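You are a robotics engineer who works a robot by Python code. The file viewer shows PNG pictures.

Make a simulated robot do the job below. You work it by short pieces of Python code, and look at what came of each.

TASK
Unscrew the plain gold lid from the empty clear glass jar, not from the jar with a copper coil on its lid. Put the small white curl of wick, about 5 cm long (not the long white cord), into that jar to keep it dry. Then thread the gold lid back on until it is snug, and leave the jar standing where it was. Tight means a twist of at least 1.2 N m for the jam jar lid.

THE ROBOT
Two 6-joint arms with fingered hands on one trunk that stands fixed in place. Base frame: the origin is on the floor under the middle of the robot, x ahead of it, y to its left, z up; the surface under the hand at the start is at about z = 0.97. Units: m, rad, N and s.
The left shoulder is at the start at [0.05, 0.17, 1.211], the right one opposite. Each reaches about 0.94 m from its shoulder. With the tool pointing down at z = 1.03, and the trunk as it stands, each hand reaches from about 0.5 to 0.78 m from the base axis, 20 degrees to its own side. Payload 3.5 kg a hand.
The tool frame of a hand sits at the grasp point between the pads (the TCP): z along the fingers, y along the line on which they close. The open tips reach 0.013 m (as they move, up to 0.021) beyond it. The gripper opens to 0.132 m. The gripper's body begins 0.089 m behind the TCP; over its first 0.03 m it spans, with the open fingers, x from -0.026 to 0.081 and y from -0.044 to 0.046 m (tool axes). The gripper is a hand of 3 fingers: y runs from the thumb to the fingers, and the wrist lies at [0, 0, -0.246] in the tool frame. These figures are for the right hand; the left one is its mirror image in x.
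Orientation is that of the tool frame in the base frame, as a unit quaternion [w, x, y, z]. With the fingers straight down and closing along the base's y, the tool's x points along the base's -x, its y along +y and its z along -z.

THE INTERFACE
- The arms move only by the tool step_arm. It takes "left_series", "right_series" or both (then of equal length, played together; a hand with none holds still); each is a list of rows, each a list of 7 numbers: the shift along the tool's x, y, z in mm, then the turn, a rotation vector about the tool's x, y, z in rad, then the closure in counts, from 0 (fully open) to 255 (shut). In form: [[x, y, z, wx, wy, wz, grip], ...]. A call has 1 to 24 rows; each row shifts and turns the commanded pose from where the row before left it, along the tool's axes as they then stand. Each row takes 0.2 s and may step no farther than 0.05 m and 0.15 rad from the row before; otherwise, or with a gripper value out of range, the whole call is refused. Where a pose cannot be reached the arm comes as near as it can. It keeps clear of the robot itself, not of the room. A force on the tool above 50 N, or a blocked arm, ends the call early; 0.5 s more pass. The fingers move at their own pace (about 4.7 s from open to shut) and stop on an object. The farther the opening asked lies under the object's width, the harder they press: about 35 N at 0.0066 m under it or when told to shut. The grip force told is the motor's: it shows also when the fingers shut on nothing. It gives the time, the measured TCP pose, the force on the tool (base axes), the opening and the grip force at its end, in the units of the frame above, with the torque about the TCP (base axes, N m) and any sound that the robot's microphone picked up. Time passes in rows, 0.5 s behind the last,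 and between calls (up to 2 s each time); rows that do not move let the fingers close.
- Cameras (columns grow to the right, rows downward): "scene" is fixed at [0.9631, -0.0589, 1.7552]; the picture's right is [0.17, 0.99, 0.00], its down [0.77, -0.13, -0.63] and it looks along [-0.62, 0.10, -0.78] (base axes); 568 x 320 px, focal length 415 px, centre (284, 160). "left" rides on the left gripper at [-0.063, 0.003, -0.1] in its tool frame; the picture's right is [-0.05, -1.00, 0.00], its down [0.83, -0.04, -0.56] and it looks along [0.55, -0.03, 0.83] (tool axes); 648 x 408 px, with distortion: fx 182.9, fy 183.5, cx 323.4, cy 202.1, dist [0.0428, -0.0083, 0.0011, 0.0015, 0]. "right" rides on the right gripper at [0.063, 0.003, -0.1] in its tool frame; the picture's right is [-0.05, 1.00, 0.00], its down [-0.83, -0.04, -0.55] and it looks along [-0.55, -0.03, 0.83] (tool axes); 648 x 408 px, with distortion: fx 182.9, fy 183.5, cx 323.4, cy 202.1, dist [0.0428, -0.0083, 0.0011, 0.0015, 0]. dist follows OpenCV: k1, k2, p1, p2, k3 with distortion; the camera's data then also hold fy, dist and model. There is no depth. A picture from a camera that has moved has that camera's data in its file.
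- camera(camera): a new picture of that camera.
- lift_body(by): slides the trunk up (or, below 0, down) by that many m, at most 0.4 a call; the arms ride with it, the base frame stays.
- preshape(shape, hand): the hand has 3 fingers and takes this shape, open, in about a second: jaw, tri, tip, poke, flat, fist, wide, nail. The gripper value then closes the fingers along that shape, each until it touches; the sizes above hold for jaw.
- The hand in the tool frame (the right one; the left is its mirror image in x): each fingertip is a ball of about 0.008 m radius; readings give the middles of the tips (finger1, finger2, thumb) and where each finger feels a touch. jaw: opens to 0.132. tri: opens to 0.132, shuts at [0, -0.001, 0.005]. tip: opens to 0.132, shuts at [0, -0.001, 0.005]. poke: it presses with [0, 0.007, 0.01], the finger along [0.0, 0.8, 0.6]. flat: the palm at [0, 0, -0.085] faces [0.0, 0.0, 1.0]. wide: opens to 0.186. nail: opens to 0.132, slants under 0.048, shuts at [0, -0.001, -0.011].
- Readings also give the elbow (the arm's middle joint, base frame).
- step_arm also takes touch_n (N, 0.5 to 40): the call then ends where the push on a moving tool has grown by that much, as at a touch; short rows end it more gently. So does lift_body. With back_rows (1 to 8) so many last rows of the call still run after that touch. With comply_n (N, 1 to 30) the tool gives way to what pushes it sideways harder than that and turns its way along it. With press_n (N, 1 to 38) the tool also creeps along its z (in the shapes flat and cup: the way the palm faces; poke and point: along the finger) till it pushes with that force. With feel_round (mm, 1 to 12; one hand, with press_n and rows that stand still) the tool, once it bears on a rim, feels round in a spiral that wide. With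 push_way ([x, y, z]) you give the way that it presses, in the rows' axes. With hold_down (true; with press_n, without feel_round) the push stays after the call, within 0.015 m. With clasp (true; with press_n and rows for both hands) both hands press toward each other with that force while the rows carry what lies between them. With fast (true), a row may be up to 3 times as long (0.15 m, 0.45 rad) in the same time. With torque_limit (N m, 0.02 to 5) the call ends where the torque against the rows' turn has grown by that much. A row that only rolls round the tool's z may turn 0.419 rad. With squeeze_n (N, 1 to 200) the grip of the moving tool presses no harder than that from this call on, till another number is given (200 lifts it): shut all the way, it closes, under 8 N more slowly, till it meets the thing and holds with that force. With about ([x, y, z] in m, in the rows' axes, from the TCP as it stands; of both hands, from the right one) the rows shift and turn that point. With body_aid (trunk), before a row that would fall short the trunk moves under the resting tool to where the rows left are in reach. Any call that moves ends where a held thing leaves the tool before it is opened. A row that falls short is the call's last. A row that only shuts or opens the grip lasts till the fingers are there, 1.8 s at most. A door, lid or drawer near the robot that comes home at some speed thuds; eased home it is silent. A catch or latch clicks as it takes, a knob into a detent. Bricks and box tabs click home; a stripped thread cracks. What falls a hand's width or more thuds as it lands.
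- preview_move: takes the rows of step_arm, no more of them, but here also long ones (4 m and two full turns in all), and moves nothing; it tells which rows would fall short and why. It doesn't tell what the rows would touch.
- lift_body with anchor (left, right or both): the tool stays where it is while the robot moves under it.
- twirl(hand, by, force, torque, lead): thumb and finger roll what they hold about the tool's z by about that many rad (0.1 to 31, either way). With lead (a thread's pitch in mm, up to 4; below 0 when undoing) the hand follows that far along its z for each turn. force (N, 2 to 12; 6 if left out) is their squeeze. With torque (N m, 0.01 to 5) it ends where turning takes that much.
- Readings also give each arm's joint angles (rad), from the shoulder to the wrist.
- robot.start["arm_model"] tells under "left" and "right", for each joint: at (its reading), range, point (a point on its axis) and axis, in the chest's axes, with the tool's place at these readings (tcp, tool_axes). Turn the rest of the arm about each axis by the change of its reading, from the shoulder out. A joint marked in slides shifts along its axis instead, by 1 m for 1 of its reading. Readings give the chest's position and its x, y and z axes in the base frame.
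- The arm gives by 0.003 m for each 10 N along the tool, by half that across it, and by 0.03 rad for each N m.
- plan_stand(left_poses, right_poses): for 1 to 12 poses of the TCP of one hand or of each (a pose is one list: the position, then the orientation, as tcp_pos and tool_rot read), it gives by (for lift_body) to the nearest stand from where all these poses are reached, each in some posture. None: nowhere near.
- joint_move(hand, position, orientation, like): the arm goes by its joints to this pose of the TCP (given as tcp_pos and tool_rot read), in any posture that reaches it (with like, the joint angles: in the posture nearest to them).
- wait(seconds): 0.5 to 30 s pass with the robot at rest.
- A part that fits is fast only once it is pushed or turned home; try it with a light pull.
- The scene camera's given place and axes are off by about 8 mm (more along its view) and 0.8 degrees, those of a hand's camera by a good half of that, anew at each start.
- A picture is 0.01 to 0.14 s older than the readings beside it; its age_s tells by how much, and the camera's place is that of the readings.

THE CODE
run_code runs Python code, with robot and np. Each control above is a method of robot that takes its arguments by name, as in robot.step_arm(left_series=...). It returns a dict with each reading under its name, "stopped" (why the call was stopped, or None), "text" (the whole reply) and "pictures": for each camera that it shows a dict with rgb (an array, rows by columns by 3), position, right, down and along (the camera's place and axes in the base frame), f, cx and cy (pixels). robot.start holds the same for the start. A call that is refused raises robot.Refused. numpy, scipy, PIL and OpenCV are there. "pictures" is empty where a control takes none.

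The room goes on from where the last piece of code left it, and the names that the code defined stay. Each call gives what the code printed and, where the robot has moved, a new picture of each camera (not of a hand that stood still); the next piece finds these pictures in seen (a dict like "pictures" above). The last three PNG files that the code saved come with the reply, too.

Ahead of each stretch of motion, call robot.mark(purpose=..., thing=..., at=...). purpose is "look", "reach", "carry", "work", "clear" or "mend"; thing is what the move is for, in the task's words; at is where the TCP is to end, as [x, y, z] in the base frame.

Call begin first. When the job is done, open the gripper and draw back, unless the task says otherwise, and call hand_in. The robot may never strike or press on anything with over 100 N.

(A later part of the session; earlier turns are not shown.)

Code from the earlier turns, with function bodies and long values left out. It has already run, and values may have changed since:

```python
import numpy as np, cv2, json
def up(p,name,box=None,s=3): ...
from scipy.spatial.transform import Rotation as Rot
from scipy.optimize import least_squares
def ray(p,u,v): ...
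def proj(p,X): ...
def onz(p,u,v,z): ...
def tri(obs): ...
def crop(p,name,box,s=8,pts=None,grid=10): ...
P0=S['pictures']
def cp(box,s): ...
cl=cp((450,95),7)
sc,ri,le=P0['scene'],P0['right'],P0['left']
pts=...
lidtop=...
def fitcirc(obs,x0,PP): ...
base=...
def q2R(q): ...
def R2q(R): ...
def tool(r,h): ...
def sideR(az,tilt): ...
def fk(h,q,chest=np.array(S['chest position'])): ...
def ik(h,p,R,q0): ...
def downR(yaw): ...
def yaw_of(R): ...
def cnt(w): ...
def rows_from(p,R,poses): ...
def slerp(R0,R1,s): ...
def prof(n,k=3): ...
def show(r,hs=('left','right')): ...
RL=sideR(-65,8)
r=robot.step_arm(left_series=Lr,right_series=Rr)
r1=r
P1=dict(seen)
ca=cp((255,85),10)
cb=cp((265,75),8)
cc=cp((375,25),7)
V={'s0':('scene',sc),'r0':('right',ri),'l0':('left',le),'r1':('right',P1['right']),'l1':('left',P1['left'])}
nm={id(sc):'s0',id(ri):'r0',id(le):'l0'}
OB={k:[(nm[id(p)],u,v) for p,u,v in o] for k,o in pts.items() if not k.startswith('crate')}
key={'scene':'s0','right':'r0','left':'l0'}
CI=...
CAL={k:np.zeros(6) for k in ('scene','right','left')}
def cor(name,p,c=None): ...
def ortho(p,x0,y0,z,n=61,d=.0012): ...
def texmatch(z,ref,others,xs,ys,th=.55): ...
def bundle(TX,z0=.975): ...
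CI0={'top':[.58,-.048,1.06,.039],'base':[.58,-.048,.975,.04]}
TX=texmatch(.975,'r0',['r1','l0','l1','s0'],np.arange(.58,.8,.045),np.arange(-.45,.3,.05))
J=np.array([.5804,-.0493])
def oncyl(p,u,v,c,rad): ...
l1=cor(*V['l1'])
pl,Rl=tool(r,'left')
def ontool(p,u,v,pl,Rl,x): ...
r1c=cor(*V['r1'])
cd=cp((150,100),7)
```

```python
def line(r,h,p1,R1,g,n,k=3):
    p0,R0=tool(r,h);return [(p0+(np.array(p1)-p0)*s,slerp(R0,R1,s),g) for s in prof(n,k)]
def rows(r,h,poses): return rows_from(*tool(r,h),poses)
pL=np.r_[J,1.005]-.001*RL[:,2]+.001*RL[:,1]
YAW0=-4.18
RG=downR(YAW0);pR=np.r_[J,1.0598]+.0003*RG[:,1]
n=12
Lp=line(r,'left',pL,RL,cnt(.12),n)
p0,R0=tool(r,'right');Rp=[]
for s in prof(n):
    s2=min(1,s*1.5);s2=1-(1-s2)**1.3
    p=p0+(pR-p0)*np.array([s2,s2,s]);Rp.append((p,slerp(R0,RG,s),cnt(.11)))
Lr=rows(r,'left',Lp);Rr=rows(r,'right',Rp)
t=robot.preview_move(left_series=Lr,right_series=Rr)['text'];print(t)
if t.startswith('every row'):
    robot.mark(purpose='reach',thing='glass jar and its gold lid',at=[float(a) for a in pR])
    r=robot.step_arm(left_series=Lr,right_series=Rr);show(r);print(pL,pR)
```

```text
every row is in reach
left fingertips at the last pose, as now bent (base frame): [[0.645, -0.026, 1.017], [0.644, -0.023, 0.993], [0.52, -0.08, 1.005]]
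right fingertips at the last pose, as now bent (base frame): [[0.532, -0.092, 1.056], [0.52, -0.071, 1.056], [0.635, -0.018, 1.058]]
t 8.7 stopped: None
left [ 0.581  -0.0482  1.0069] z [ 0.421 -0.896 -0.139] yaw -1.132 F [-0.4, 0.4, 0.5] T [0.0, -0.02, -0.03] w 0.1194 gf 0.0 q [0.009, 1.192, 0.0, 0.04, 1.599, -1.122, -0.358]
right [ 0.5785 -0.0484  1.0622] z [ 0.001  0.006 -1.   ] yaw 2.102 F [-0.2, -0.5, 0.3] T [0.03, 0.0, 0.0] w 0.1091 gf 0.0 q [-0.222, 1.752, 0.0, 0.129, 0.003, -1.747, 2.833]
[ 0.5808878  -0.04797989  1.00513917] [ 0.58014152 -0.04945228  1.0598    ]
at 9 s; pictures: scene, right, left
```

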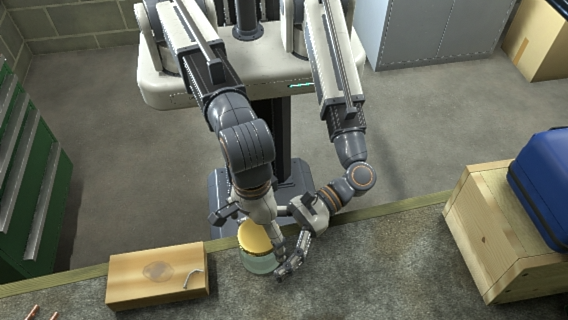

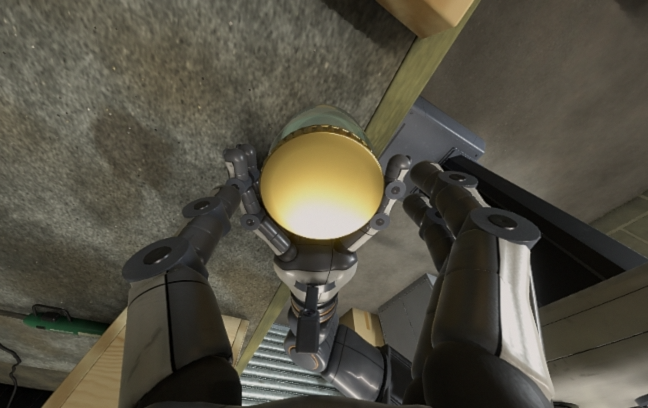

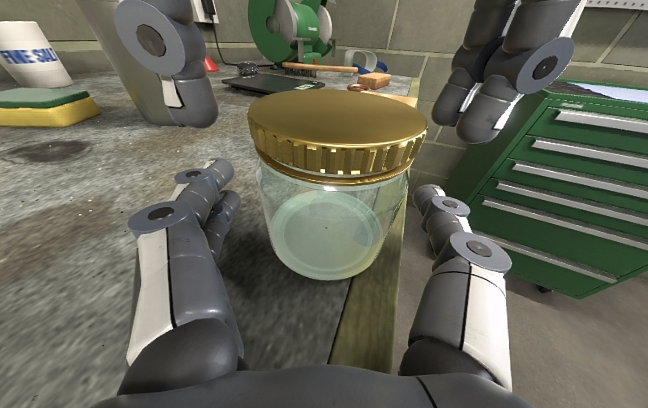

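```python
c=robot.camera(camera='right');print(c['text']);print(c.keys())
P2=dict(seen);print(P2['right']['position'],c['pictures']['right']['position'],[ (k,v['position']) for k,v in r['pictures'].items()])
def circ(c,z,rad,n=36):
    a=np.linspace(0,2*np.pi,n,endpoint=False);return np.stack([c[0]+rad*np.cos(a),c[1]+rad*np.sin(a),np.full(n,z)],1)
def tips(r,h):
    p,R=tool(r,h);return np.array([p+R@np.array(t) for t in r[h+'_fingertips']])
X=np.r_[circ(J,1.061,.0397),tips(r,'left'),tips(r,'right')]
crop(P2['right'],'a.png',(190,90,460,260),5,proj(cor('right',P2['right']),X))
crop(P2['left'],'b.png',(140,60,520,290),4,proj(cor('left',P2['left']),X))
```

```text
taken
dict_keys(['stopped', 'text', 'taken', 'pictures'])
[ 0.6097 -0.1063  1.1615] [ 0.6097 -0.1063  1.1615] []
at 9 s; pictures: a.png, b.png
```

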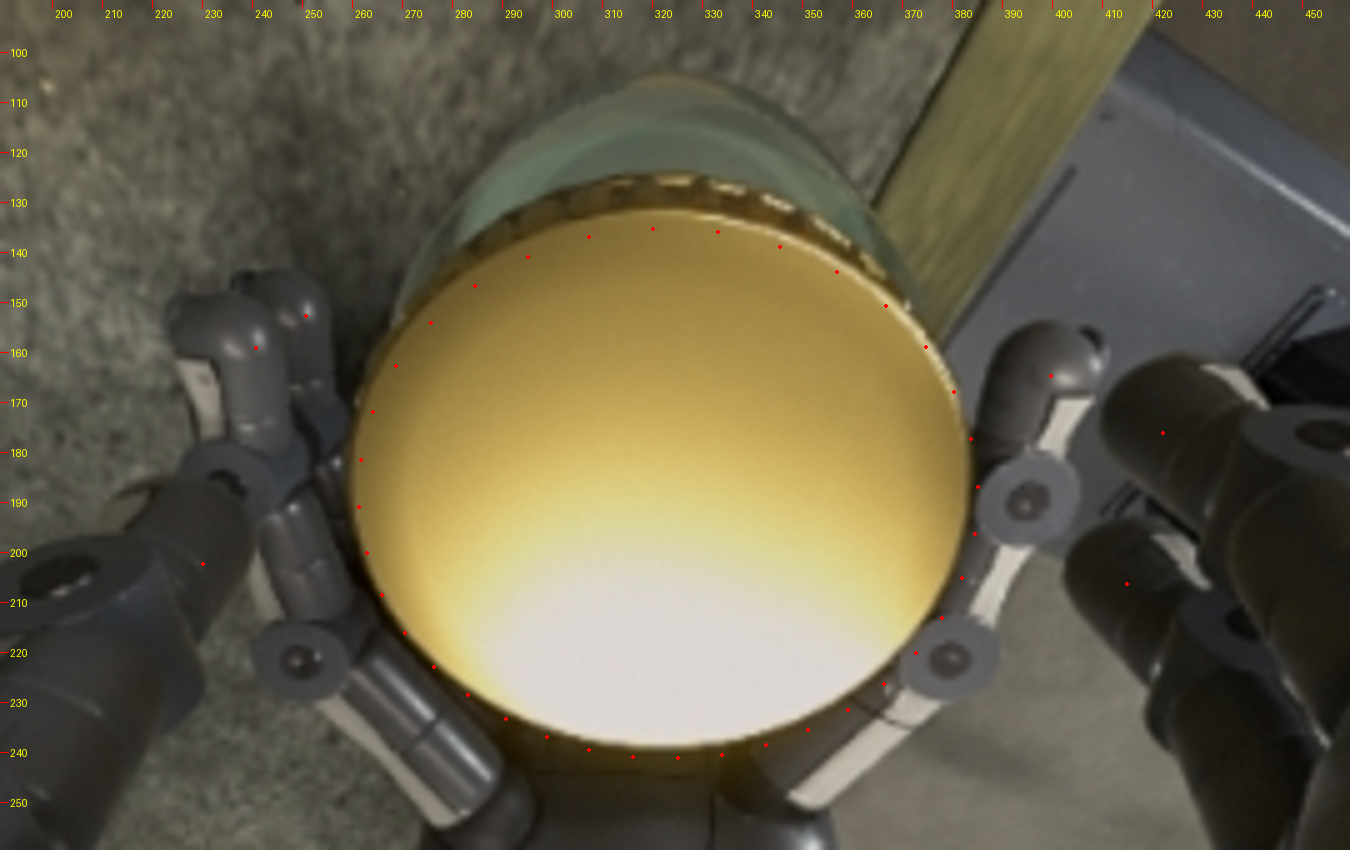

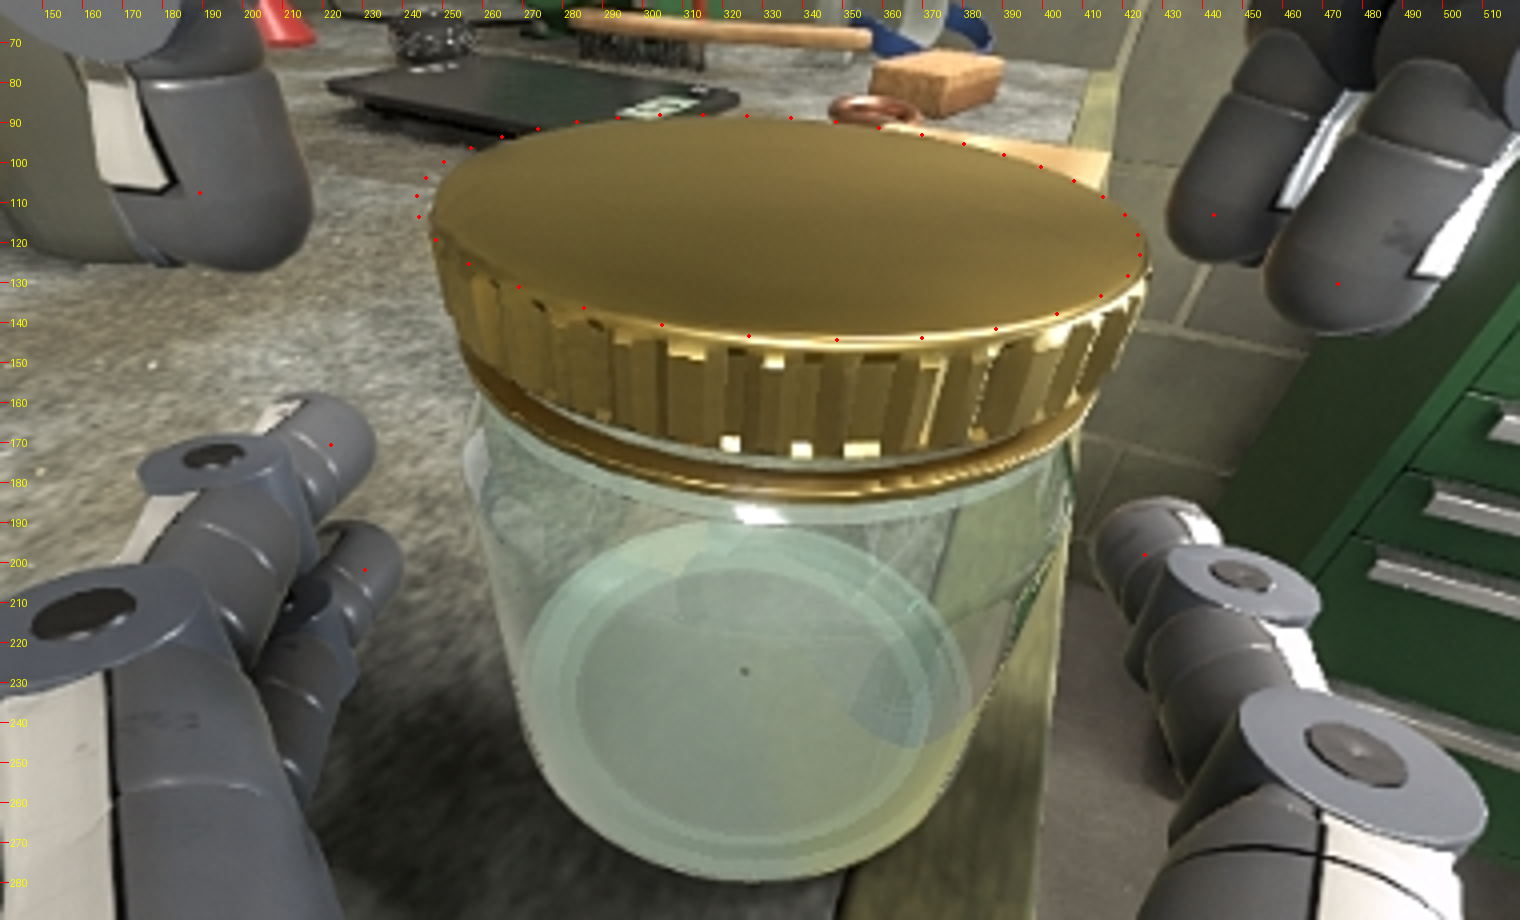

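```python
def toolcam(h,p):
    R0=np.diag([-1.,1,-1]);s=P0[h];q=dict(p)
    q.update(position=np.array([.063 if h=='right' else -.063,.003,-.1]),right=R0@s['right'],down=R0@s['down'],along=R0@s['along'])
    return cor(h,q)
def campose(h,p):
    R0=np.diag([-1.,1,-1]);s=P0[h];Mt=R0@np.stack([s['right'],s['down'],s['along']],1)
    R=Rot.from_matrix(np.stack([p['right'],p['down'],p['along']],1)@Mt.T).as_matrix()
    return p['position']-R@np.array([.063 if h=='right' else -.063,.003,-.1]),R
def fitfixed(p,uv,rad,x0):
    s=least_squares(lambda x:[np.linalg.norm(onz(p,u,v,x[2])[:2]-x[:2])-rad for u,v in uv],x0);return s.x,np.abs(s.fun).mean()
ce=cp((190,90),5);cf=cp((140,60),4)
uvR=[ce(*a) for a in [(665,209),(530,235),(420,318),(351,480),(390,615),(500,708),(665,747),(820,710),(930,610),(971,470),(915,320),(800,237)]]
uvL=[cf(*a) for a in [(430,215),(470,158),(570,124),(720,115),(880,128),(1030,162),(1115,205),(1147,255),(1080,312),(950,340),(800,343),(650,325),(520,290)]]
print('lid in right tool',fitfixed(toolcam('right',P2['right']),uvR,.0397,[0,0,0]))
print('lid base via right',fitfixed(cor('right',P2['right']),uvR,.0397,[*J,1.06]))
print('lid base via left',fitfixed(cor('left',P2['left']),uvL,.0397,[*J,1.06]))
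for h in ('left','right'): print(h,campose(h,P2[h])[0],tool(r,h)[0],campose(h,P2[h])[1][:,2],campose(h,P1[h])[0],tool(r1,h)[0])
```

```text
lid in right tool (array([ 0.00108076, -0.00089149,  0.00163344]), np.float64(0.00019956338097565073))
lid base via right (array([ 0.58200449, -0.05034309,  1.06026758]), np.float64(0.00023353857167885488))
lid base via left (array([ 0.57952892, -0.04933941,  1.06097414]), np.float64(0.00036750749829002766))
left [ 0.58075668 -0.04625222  1.00593971] [ 0.581  -0.0482  1.0069] [ 0.42083967 -0.89681002 -0.13647627] [0.54003519 0.03506325 1.02251727] [0.5401 0.032  1.0235]
right [ 0.58062011 -0.0498685   1.06176111] [ 0.5785 -0.0484  1.0622] [ 0.00162395  0.00549289 -0.9999836 ] [ 0.57866721 -0.06831247  1.16144305] [ 0.5797 -0.0673  1.1601]
at 9 s; pictures: none, as the robot has not moved
```

```python
robot.mark(purpose='reach',thing='grip the glass jar and its gold lid',at=[float(a) for a in pR])
r=robot.step_arm(left_series=[[1,-1,0,0,0,0,255],[0,0,0,0,0,0,255],[0,0,0,0,0,0,255]]+[[0,0,0,0,0,0,255]]*2,
                 right_series=[[.4,-.3,1.1,0,0,0,int(cnt(.11))],[.4,-.3,1.1,0,0,0,int(cnt(.10))],[0,0,0,0,0,0,255]]+[[0,0,0,0,0,0,255]]*2)
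print(r['text'])
```

```text
time: 11.5
left_tcp_pos: [0.5799, -0.0482, 1.0053]
left_tool_rot: [0.553, 0.408, 0.634, -0.355]
left_contact_force: [-0.1, -0.7, 0.2]
left_mean force: [0.47, -1.04, -0.32]
left_wrist_torque: [0.02, -0.02, -0.06]
left_gripper_width: 0.0758
left_gripper_force: 34.7
left_shape: jaw
left_fingertips: [[-0.0122, 0.0465, 0.0046], [0.0118, 0.0462, 0.005], [0.0005, -0.0478, 0.0041]]
left_touch: [[-0.0109, 0.0403, 0.0044], [0.0122, 0.0409, 0.0042], [0.0004, -0.0423, 0.0047]]
left_joint angles: [0.009, 1.19, 0.0, 0.04, 1.595, -1.133, -0.36]
left_elbow: [0.3844, 0.1719, 1.0747]
right_tcp_pos: [0.5796, -0.0502, 1.0593]
right_tool_rot: [-0.003, 0.869, -0.494, 0.0]
right_contact_force: [0.1, 1.5, 0.5]
right_mean force: [-0.16, 0.41, 0.14]
right_wrist_torque: [0.01, 0.02, 0.07]
right_gripper_width: 0.0704
right_gripper_force: 34.8
right_shape: jaw
right_fingertips: [[0.0125, 0.0429, 0.0046], [-0.0123, 0.0414, 0.0051], [-0.0001, -0.0459, 0.0049]]
right_touch: [[0.0107, 0.0378, 0.0057], [-0.0097, 0.0381, 0.0039], [0.0003, -0.039, 0.0042]]
right_joint angles: [-0.22, 1.745, 0.0, 0.129, 0.003, -1.742, 2.827]
right_elbow: [0.4821, -0.0727, 1.289]
left joints allow a turn about the tool's z of: [2.618, -3.316]
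right joints allow a turn about the tool's z of: [0.175, -5.76]
trunk travel left (down, up): [-0.696, 0.014]
chest position: [0.0023, 0.0004, 1.2099]
chest axes: [[1.0, 0.0, -0.0009], [0.0, 1.0, -0.0001], [0.0009, 0.0001, 1.0]]
at 12 s; pictures: scene, right, left
```

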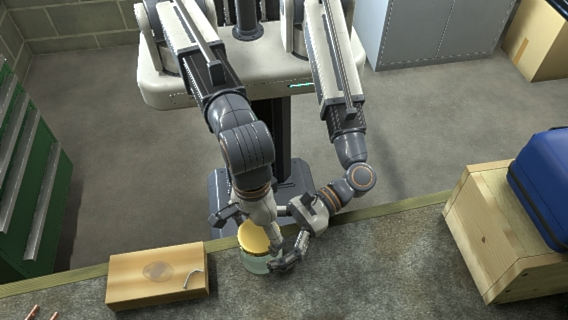

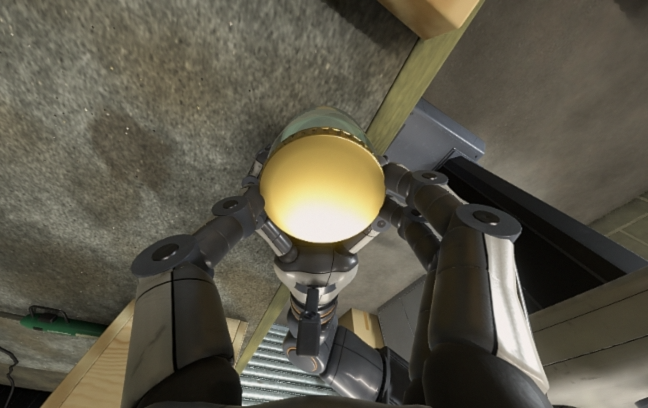

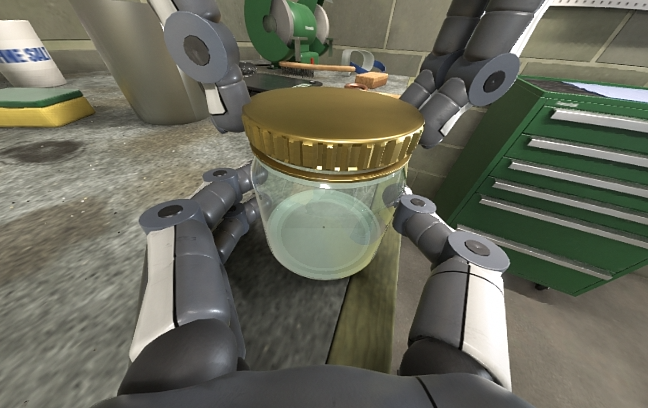

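```python
P3=dict(seen);r3=r
def screw(angles,lead=3.5,g=255): return [[0,0,float(a*lead/(2*np.pi)),0,0,float(a),g] for a in angles]
robot.mark(purpose='work',thing='unscrew the gold lid',at=[float(J[0]),float(J[1]),1.063])
an=[-.04,-.07,-.1]+[-.148]*9
r=robot.step_arm(right_series=screw(an));turned=sum(an);print(r['text'])
```

```text
time: 14.3
left_tcp_pos: [0.5831, -0.0457, 1.0068]
left_tool_rot: [0.553, 0.403, 0.637, -0.356]
left_contact_force: [4.9, 4.8, 0.5]
left_wrist_torque: [-0.16, 0.33, 0.15]
left_gripper_width: 0.0746
left_gripper_force: 35.0
left_shape: jaw
left_fingertips: [[-0.0122, 0.0465, 0.0046], [0.0118, 0.0462, 0.005], [-0.0005, -0.0463, 0.0038]]
left_touch: [[-0.0117, 0.0415, 0.0047], [0.0105, 0.0412, 0.0057], [0.0002, -0.0409, 0.0044]]
left_joint angles: [0.012, 1.192, 0.0, 0.04, 1.599, -1.127, -0.349]
left_elbow: [0.3856, 0.1758, 1.0767]
right_tcp_pos: [0.5796, -0.0535, 1.0596]
right_tool_rot: [0.001, 0.97, 0.244, 0.0]
right_contact_force: [-4.7, -3.7, 0.0]
right_wrist_torque: [-0.05, -0.05, -0.08]
right_gripper_width: 0.0692
right_gripper_force: 34.9
right_shape: jaw
right_fingertips: [[0.0118, 0.0436, 0.0055], [-0.0112, 0.0396, 0.005], [-0.0001, -0.0454, 0.0044]]
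right_touch: [[0.0124, 0.0384, 0.0048], [-0.0096, 0.0362, 0.0047], [0.0001, -0.0395, 0.0041]]
right_joint angles: [-0.218, 1.747, 0.0, 0.131, -0.002, -1.749, 1.295]
right_elbow: [0.4817, -0.0746, 1.2906]
right joints allow a turn about the tool's z of: [1.571, -4.189]
trunk travel left (down, up): [-0.696, 0.014]
chest position: [0.0024, 0.0004, 1.2098]
chest axes: [[1.0, 0.0, -0.001], [0.0, 1.0, -0.0001], [0.001, 0.0001, 1.0]]
at 14 s; pictures: scene, right, left
```

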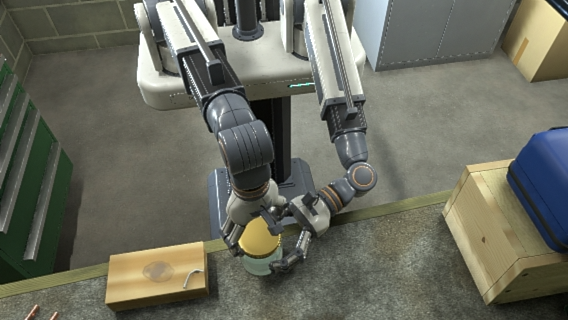

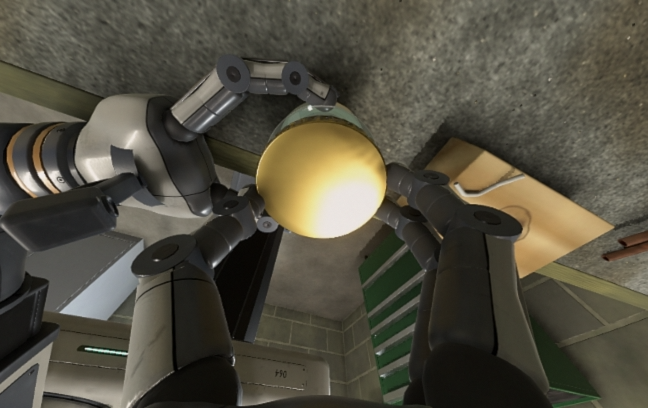

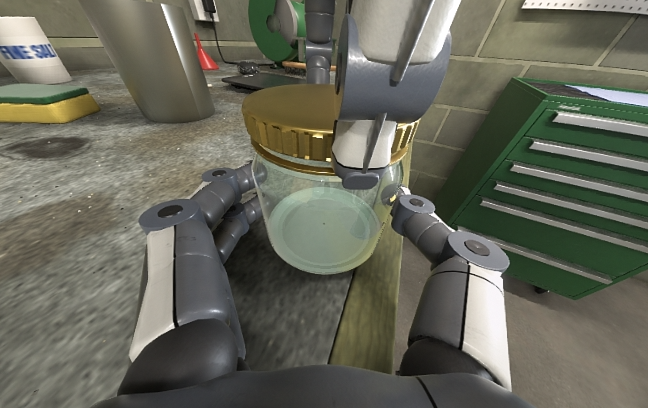

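```python
P4=dict(seen);r4=r
from scipy.ndimage import map_coordinates,gaussian_filter
def lid_in_tool(p,x0=(0,0,0),rad=.0397,name=None):
    tc=toolcam('right',p);x=np.array(x0,float)
    im=gaussian_filter(p['rgb'][...,0].astype(float),.6)
    for it,span in enumerate((.007,.003)):
        uv=[]
        for a in np.linspace(0,2*np.pi,72,endpoint=False):
            rr=np.linspace(rad-span,rad+span,57)
            q=proj(tc,np.stack([x[0]+rr*np.cos(a),x[1]+rr*np.sin(a),np.full(57,x[2])],1))
            g=np.gradient(map_coordinates(im,[q[:,1],q[:,0]],order=3));uv.append(q[g.argmin()])
        s=least_squares(lambda x:[np.linalg.norm(onz(tc,u,v,x[2])[:2]-x[:2])-rad for u,v in uv],x,loss='cauchy',f_scale=.0003);x=s.x
    if name: crop(p,name,(210,90,450,270),5,proj(tc,circ(x,x[2],rad)))
    return x,np.median(np.abs(s.fun))
print(lid_in_tool(P2['right']),lid_in_tool(P3['right']),lid_in_tool(P4['right'],name='a.png'))
for P in (P3,P4):
    for h in ('left','right'): print(h,campose(h,P[h])[0].round(4))
X=np.r_[circ(J,1.061,.0397),circ(J,.974,.042)]
crop(P3['left'],'b.png',(200,60,460,290),4,proj(cor('left',P3['left']),X))
crop(P4['left'],'c.png',(200,60,460,290),4,proj(cor('left',P4['left']),X))
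```

```text
(array([ 0.00093608, -0.00095645,  0.00191109]), np.float64(0.00019485723035859645)) (array([ 0.00029894, -0.00055532, -0.00113629]), np.float64(0.0001517724668528113)) (array([ 0.00640222, -0.00108022, -0.00204277]), np.float64(0.0001267789432267026))
left [ 0.5792 -0.0464  1.0052]
right [ 0.5804 -0.0502  1.0595]
left [ 0.5809 -0.0443  1.0065]
right [ 0.5794 -0.0531  1.0582]
at 14 s; pictures: a.png, b.png, c.png
```

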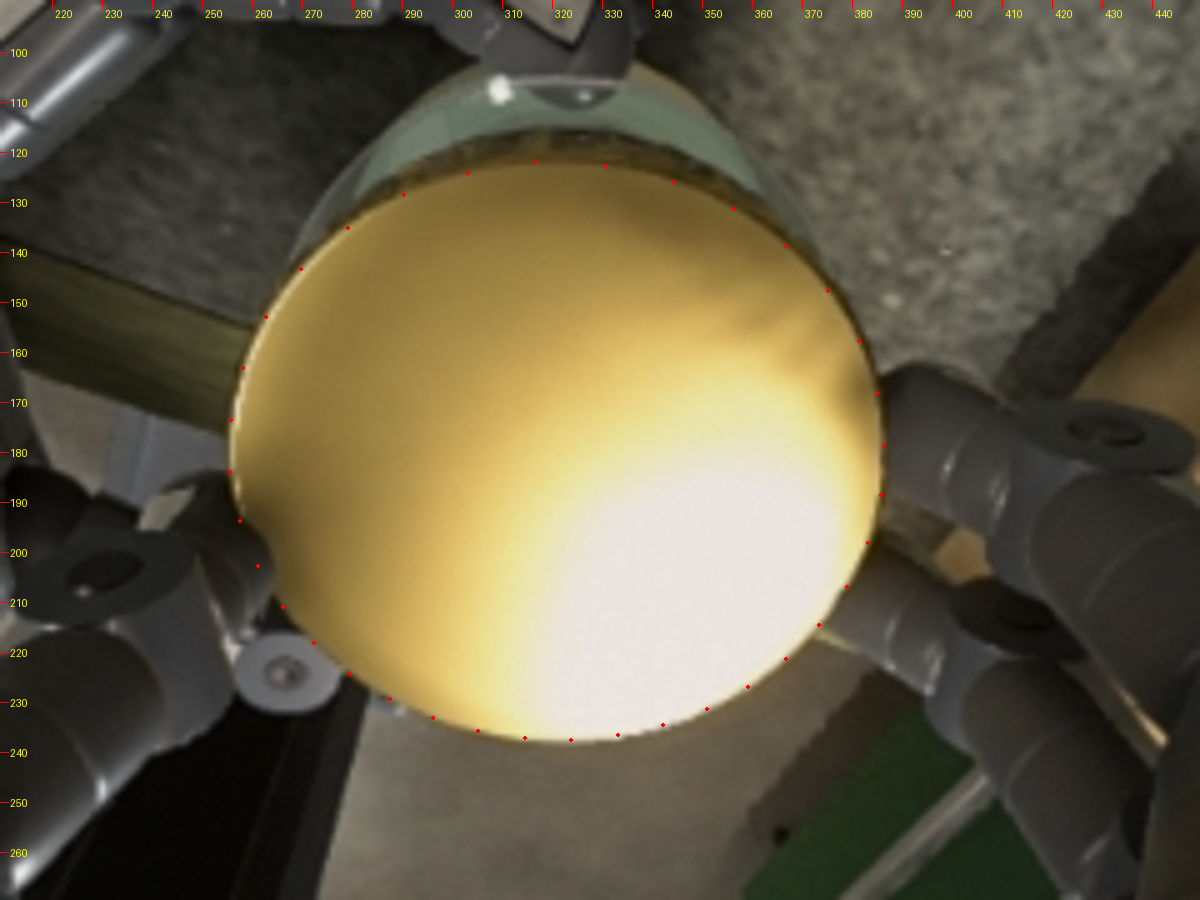

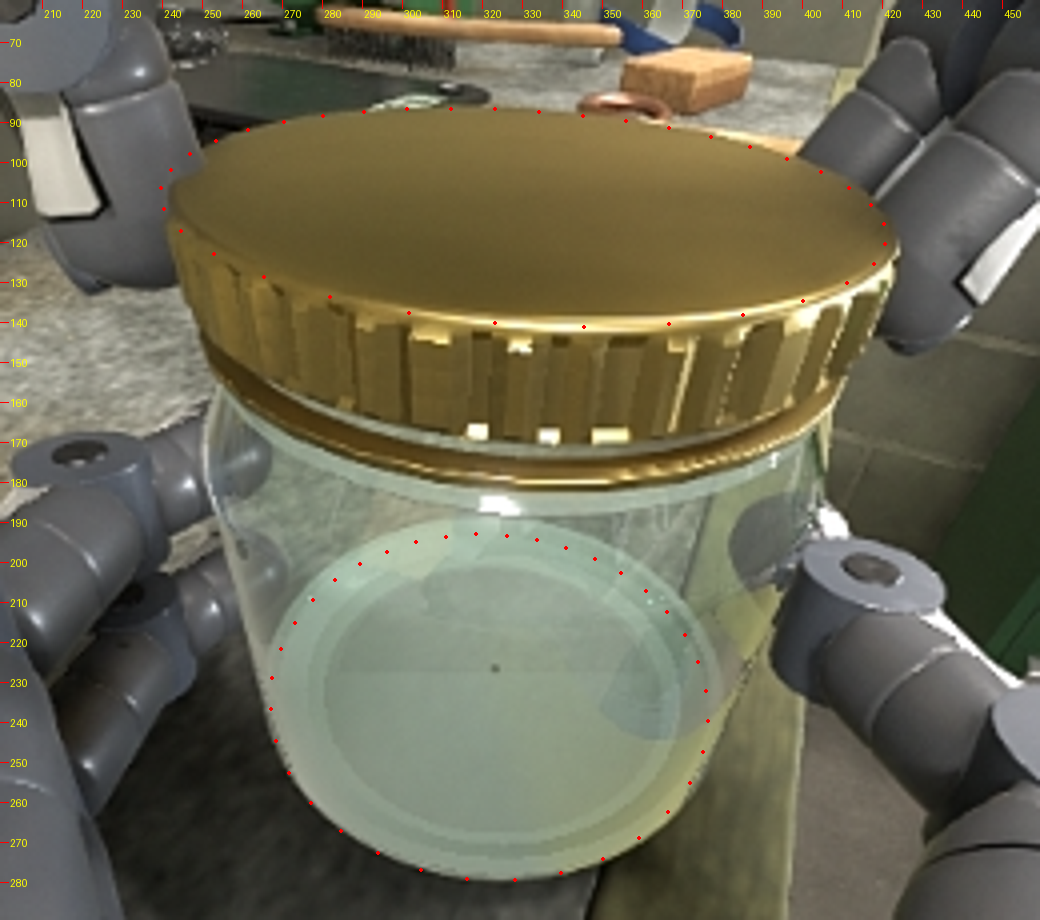

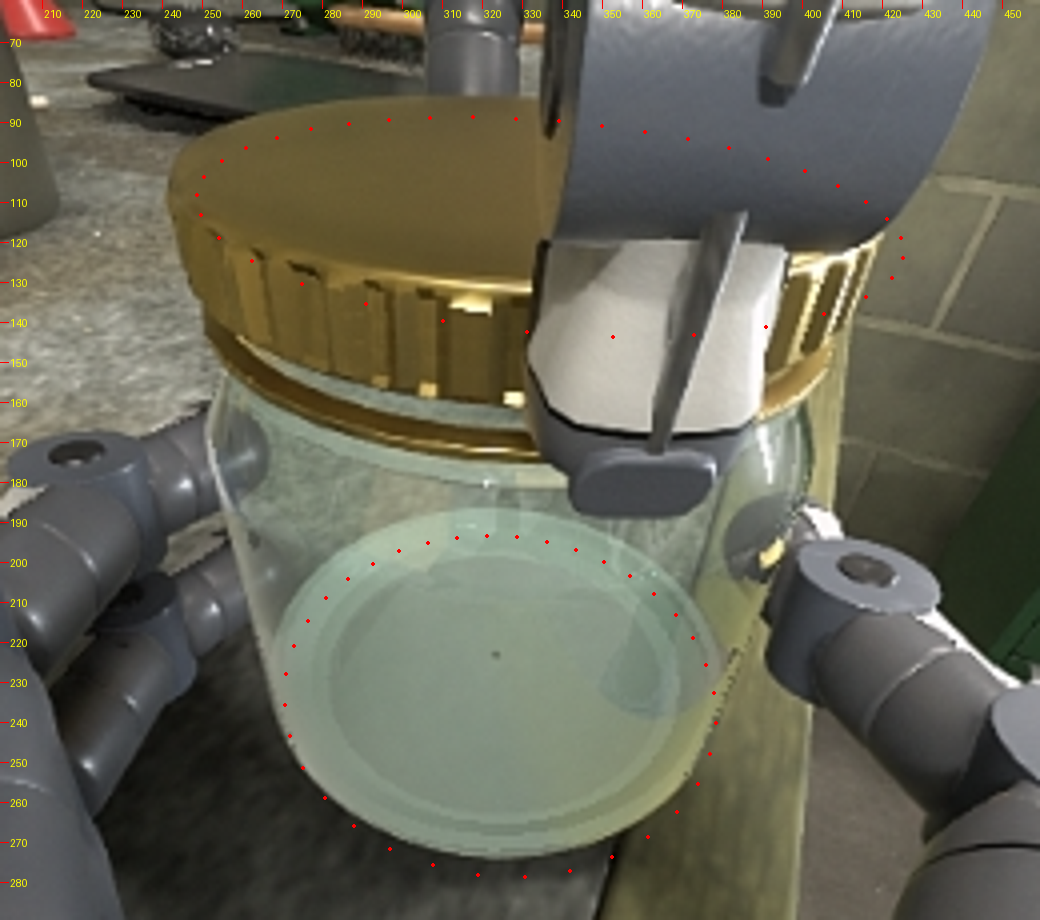

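```python
def screwposes(r,angles,off,shift=(0,0,0),lead=3.5,g=255,ns=4):
    p,R=tool(r,'right');off=np.array(off,float);c=p+R@off;out=[];a=0
    for i,d in enumerate(angles):
        a+=d;R2=Rot.from_euler('z',-a).as_matrix()@R
        c2=c+np.array(shift)*min(1,(i+1)/ns)+np.array([0,0,-a*lead/2000/np.pi])
        out.append((c2-R2@off,R2,g))
    return out
an=[-.06,-.11]+[-.148]*13+[-.1]
r=robot.step_arm(right_series=rows(r,'right',screwposes(r,an,[.006,-.001,0],(-.003,-.0056,0))));turned+=sum(an);print(turned);print(r['text'])
```

```text
-3.7359999999999998
time: 18.0
left_tcp_pos: [0.5794, -0.0474, 1.0049]
left_tool_rot: [0.553, 0.408, 0.634, -0.355]
left_contact_force: [0.0, 0.3, 0.2]
left_wrist_torque: [-0.02, 0.0, -0.04]
left_gripper_width: 0.0746
left_gripper_force: 35.2
left_shape: jaw
left_fingertips: [[-0.0122, 0.0465, 0.0046], [0.0125, 0.0453, 0.0052], [-0.0005, -0.0463, 0.0038]]
left_touch: [[-0.0116, 0.041, 0.0052], [0.0113, 0.0408, 0.0049], [0.0, -0.0412, 0.0039]]
left_joint angles: [0.009, 1.19, 0.0, 0.04, 1.597, -1.131, -0.36]
left_elbow: [0.3849, 0.1727, 1.0784]
right_tcp_pos: [0.5884, -0.0561, 1.0611]
right_tool_rot: [-0.001, 0.224, 0.975, 0.003]
right_contact_force: [-0.1, -0.2, 0.2]
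right_wrist_torque: [0.0, -0.04, 0.01]
right_gripper_width: 0.0691
right_gripper_force: 34.9
right_shape: jaw
right_fingertips: [[0.0118, 0.0436, 0.0055], [-0.0112, 0.0396, 0.005], [-0.0001, -0.0454, 0.0044]]
right_touch: [[0.0125, 0.0384, 0.0047], [-0.0091, 0.0364, 0.0054], [0.0003, -0.04, 0.0042]]
right_joint angles: [-0.208, 1.747, 0.0, 0.138, 0.005, -1.745, -0.913]
right_elbow: [0.4933, -0.0777, 1.2909]
right joints allow a turn about the tool's z of: [3.84, -2.094]
trunk travel left (down, up): [-0.696, 0.014]
chest position: [0.0024, 0.0004, 1.2099]
chest axes: [[1.0, 0.0, -0.001], [0.0, 1.0, -0.0001], [0.001, 0.0001, 1.0]]
at 18 s; pictures: scene, right, left
```

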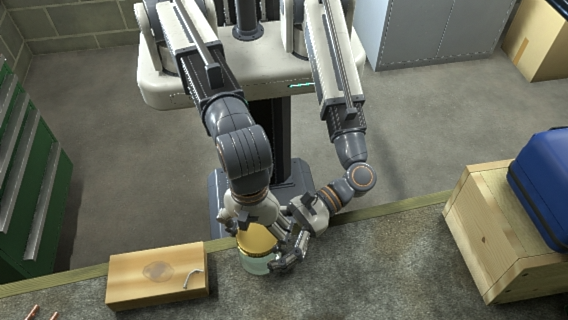

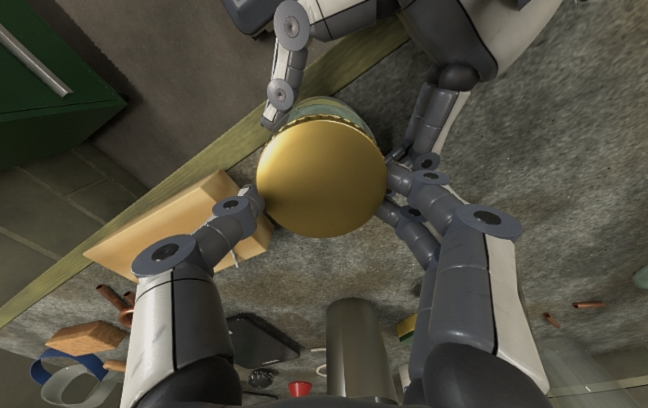

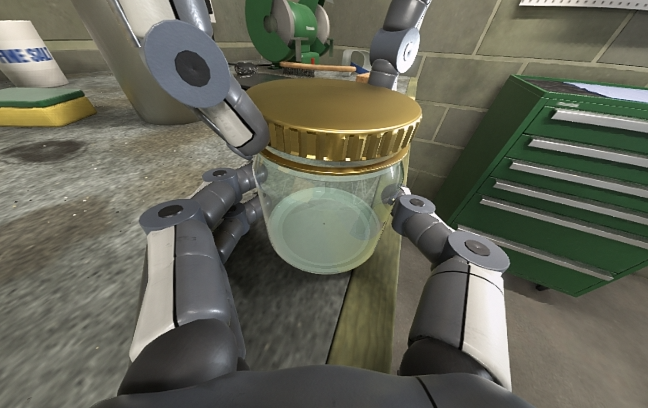

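```python
P5=dict(seen);r5=r
an=[-.06,-.11]+[-.148]*11+[-.1,-.05]
r=robot.step_arm(right_series=rows(r,'right',screwposes(r,an,[.006,-.001,0])));turned+=sum(an);print(turned);show(r);r6=r
r=robot.step_arm(right_series=[[0,0,-1,0,0,0,255]]*4+[[0,0,-2,0,0,0,255]]*2+[[0,0,-4,0,0,0,255]]*2,touch_n=4);print(r['text'])
```

```text
-5.683999999999999
t 21.5 stopped: None
left [ 0.5793 -0.0473  1.0049] z [ 0.41  -0.902 -0.136] yaw -1.145 F [1.0, -0.7, -0.1] T [0.0, 0.01, 0.01] w 0.0746 gf 35.2 q [0.009, 1.19, 0.0, 0.04, 1.597, -1.131, -0.361]
right [ 0.5817 -0.0457  1.0633] z [-0.001 -0.001 -1.   ] yaw 1.5 F [0.5, -0.6, 0.4] T [-0.02, -0.02, 0.01] w 0.0691 gf 35.5 q [-0.23, 1.752, 0.0, 0.134, -0.002, -1.756, -2.841]
time: 23.6
left_tcp_pos: [0.5794, -0.0474, 1.005]
left_tool_rot: [0.553, 0.408, 0.634, -0.355]
left_contact_force: [0.0, -0.6, -0.4]
left_wrist_torque: [-0.02, 0.01, 0.02]
left_gripper_width: 0.0746
left_gripper_force: 34.7
left_shape: jaw
left_fingertips: [[-0.0122, 0.0465, 0.0046], [0.0125, 0.0453, 0.0052], [-0.0005, -0.0463, 0.0038]]
left_touch: [[-0.0121, 0.0404, 0.0049], [0.0112, 0.0407, 0.0056], [0.0002, -0.0421, 0.0045]]
left_joint angles: [0.009, 1.19, 0.0, 0.04, 1.597, -1.131, -0.36]
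left_elbow: [0.3849, 0.1727, 1.0784]
right_tcp_pos: [0.5814, -0.0471, 1.0807]
right_tool_rot: [-0.001, -0.682, 0.732, 0.0]
right_contact_force: [0.1, -0.7, 0.6]
right_wrist_torque: [0.0, 0.02, 0.0]
right_gripper_width: 0.0691
right_gripper_force: 35.0
right_shape: jaw
right_fingertips: [[0.0118, 0.0436, 0.0055], [-0.0112, 0.0396, 0.005], [-0.0001, -0.0454, 0.0044]]
right_touch: [[0.012, 0.0392, 0.0052], [-0.0097, 0.0364, 0.0057], [0.0001, -0.0397, 0.0047]]
right_joint angles: [-0.229, 1.782, 0.0, 0.138, -0.002, -1.785, -2.843]
right_elbow: [0.4866, -0.0692, 1.3078]
right joints allow a turn about the tool's z of: [5.76, -0.175]
trunk travel left (down, up): [-0.696, 0.014]
chest position: [0.0023, 0.0004, 1.2099]
chest axes: [[1.0, 0.0, -0.0009], [0.0, 1.0, -0.0001], [0.0009, 0.0001, 1.0]]
at 24 s; pictures: scene, right
```

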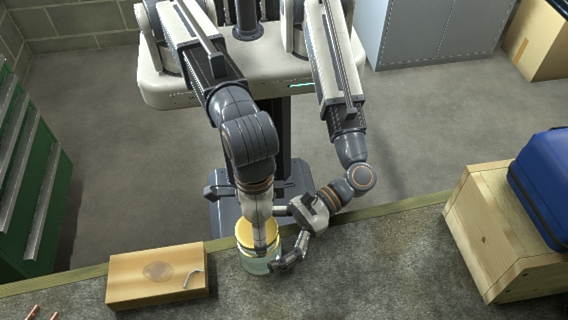

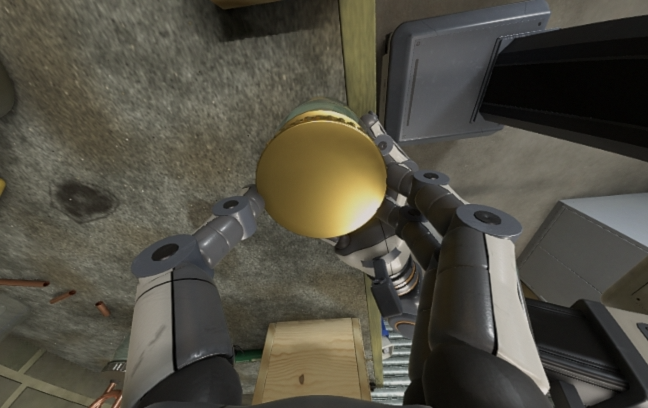

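```python
P7=dict(seen);r7=r
P7['left']=robot.camera(camera='left')['pictures']['left']
crop(P7['left'],'a.png',(140,0,520,290),4)
print(lid_in_tool(P7['right'],(.006,0,0)))
LS=np.array([.705,-.095])
crop(P0['right'],'b.png',(240,20,540,300),4,proj(cor('right',P0['right']),np.r_[circ(LS,.972,.04),circ(LS,.972,.07)]))
```

```text
(array([ 0.00724593, -0.00024157, -0.00247498]), np.float64(0.00029207977214896694))
at 24 s; pictures: a.png, b.png
```

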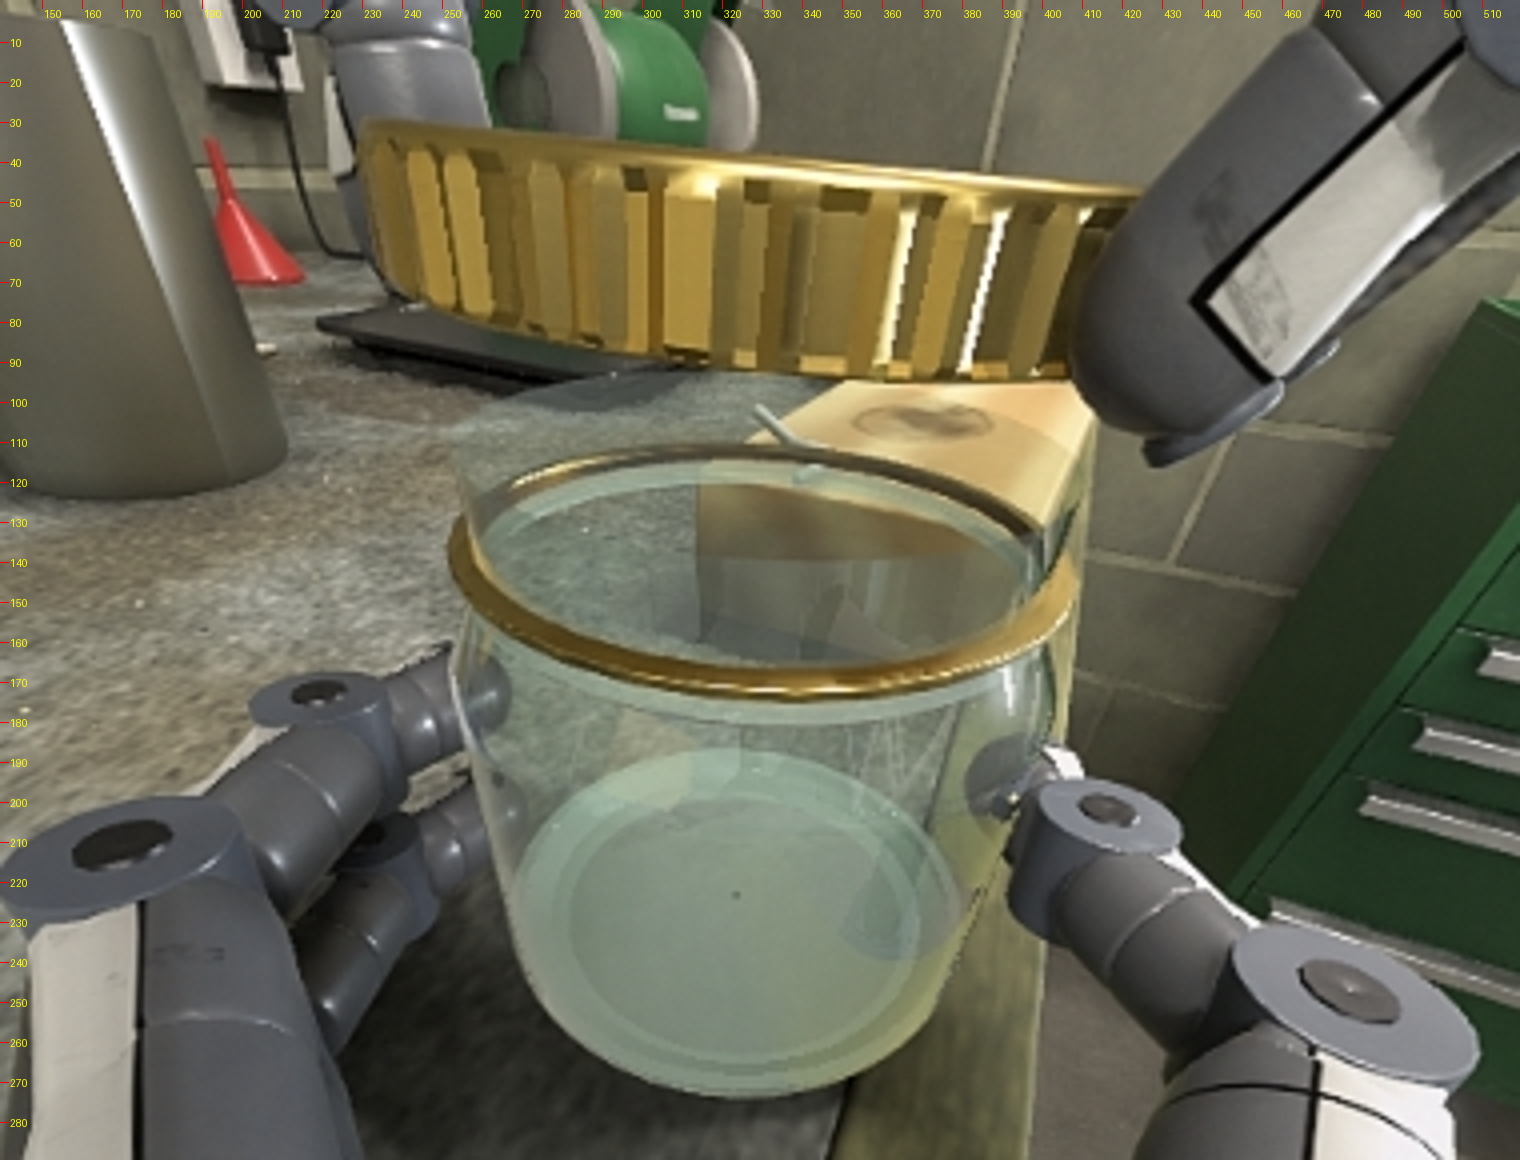

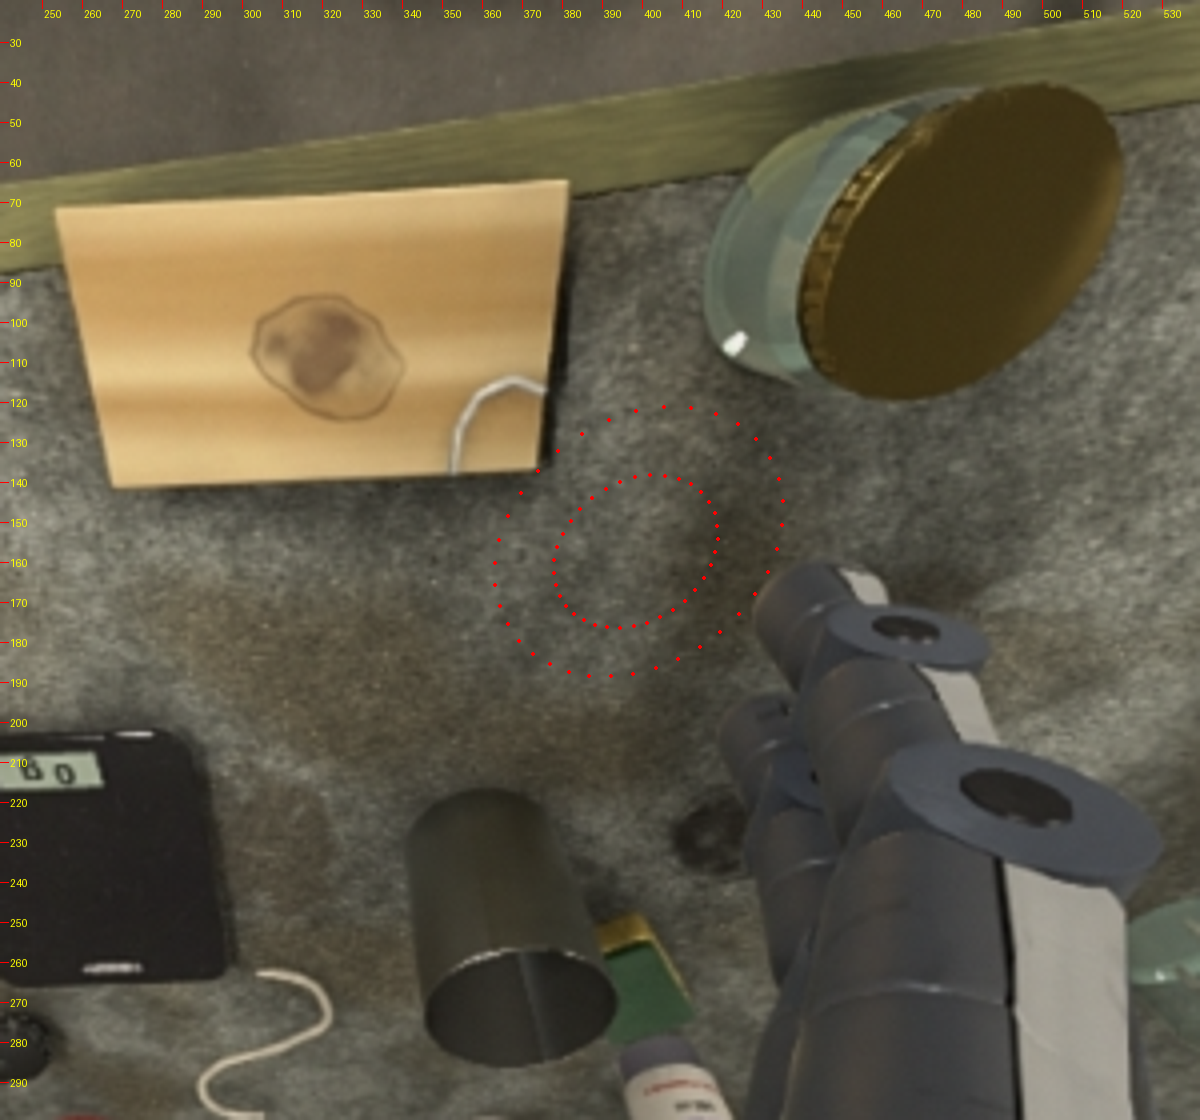

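```python
cg=cp((140,0),4);l7=cor('left',P7['left']);T=tips(r,'right');print(T)
pr,Rr_=tool(r,'right');lc=pr+Rr_@np.array([.0065,-.001,0]);print(lc)
for n_,a,c_,rad in [('nail',(1155,467),T[1][:2],0),('ballbot',(1135,436),T[1][:2],0),('ballside',(1069,350),T[1][:2],0),('lidtop',(850,160),lc[:2],.04),('lidbot',(830,378),lc[:2],.04)]:
    print(n_,oncyl(l7,*cg(*a),c_,rad))
print(ontool(l7,*cg(1155,467),pr,Rr_,-.0112),ontool(l7,*cg(1155,467),pr,Rr_,-.016))
ring=[cg(*a) for a in [(447,555),(480,618),(600,678),(780,703),(950,682),(1060,622),(1077,590),(900,462),(740,443),(600,456)]]
print(fitfixed(l7,ring,.0395,[.58,-.05,1.047]))
print(onz(l7,*cg(736,894),.9749))
J2=fitfixed(l7,ring,.0395,[.58,-.05,1.047])[0][:2]
print(oncyl(l7,*cg(452,452),J2,0),oncyl(l7,*cg(466,510),J2,0))
for n_,a in [('can base near',(490,788)),]:
    print(n_,onz(cor('right',P0['right']),*cp((240,20),4)(*a),.972))
```

```text
[[ 0.53706744 -0.05579837  1.07527668]
 [ 0.54268271 -0.03313769  1.07573759]
 [ 0.62668719 -0.05021303  1.076238  ]]
[ 0.58193839 -0.05365439  1.08070814]
nail (array([ 0.53941889, -0.03292959,  1.0675906 ]), np.float64(0.0032704512650664685))
ballbot (array([ 0.54165034, -0.03310441,  1.06946982]), np.float64(0.0010329093200733617))
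ballside (array([ 0.54835957, -0.03278375,  1.07453891]), np.float64(0.005687878620095758))
lidtop (array([ 0.56284377, -0.0185062 ,  1.08452533]), np.float64(0.03999999999999998))
lidbot (array([ 0.56250154, -0.01869429,  1.0733677 ]), np.float64(0.03999999999999997))
[-0.0112      0.04285935  0.01314874] [-0.016       0.04289466  0.01195908]
(array([ 0.57986291, -0.05159718,  1.04797298]), np.float64(0.0005749684314835426))
[ 0.58082302 -0.05363193  0.9749    ]
(array([ 0.60611514, -0.02618379,  1.05952494]), np.float64(0.03653792603332825)) (array([ 0.60600908, -0.02642365,  1.0534711 ]), np.float64(0.03629502744303457))
can base near [ 0.85238772 -0.15689438  0.972     ]
at 24 s; pictures: none, as the robot has not moved
```

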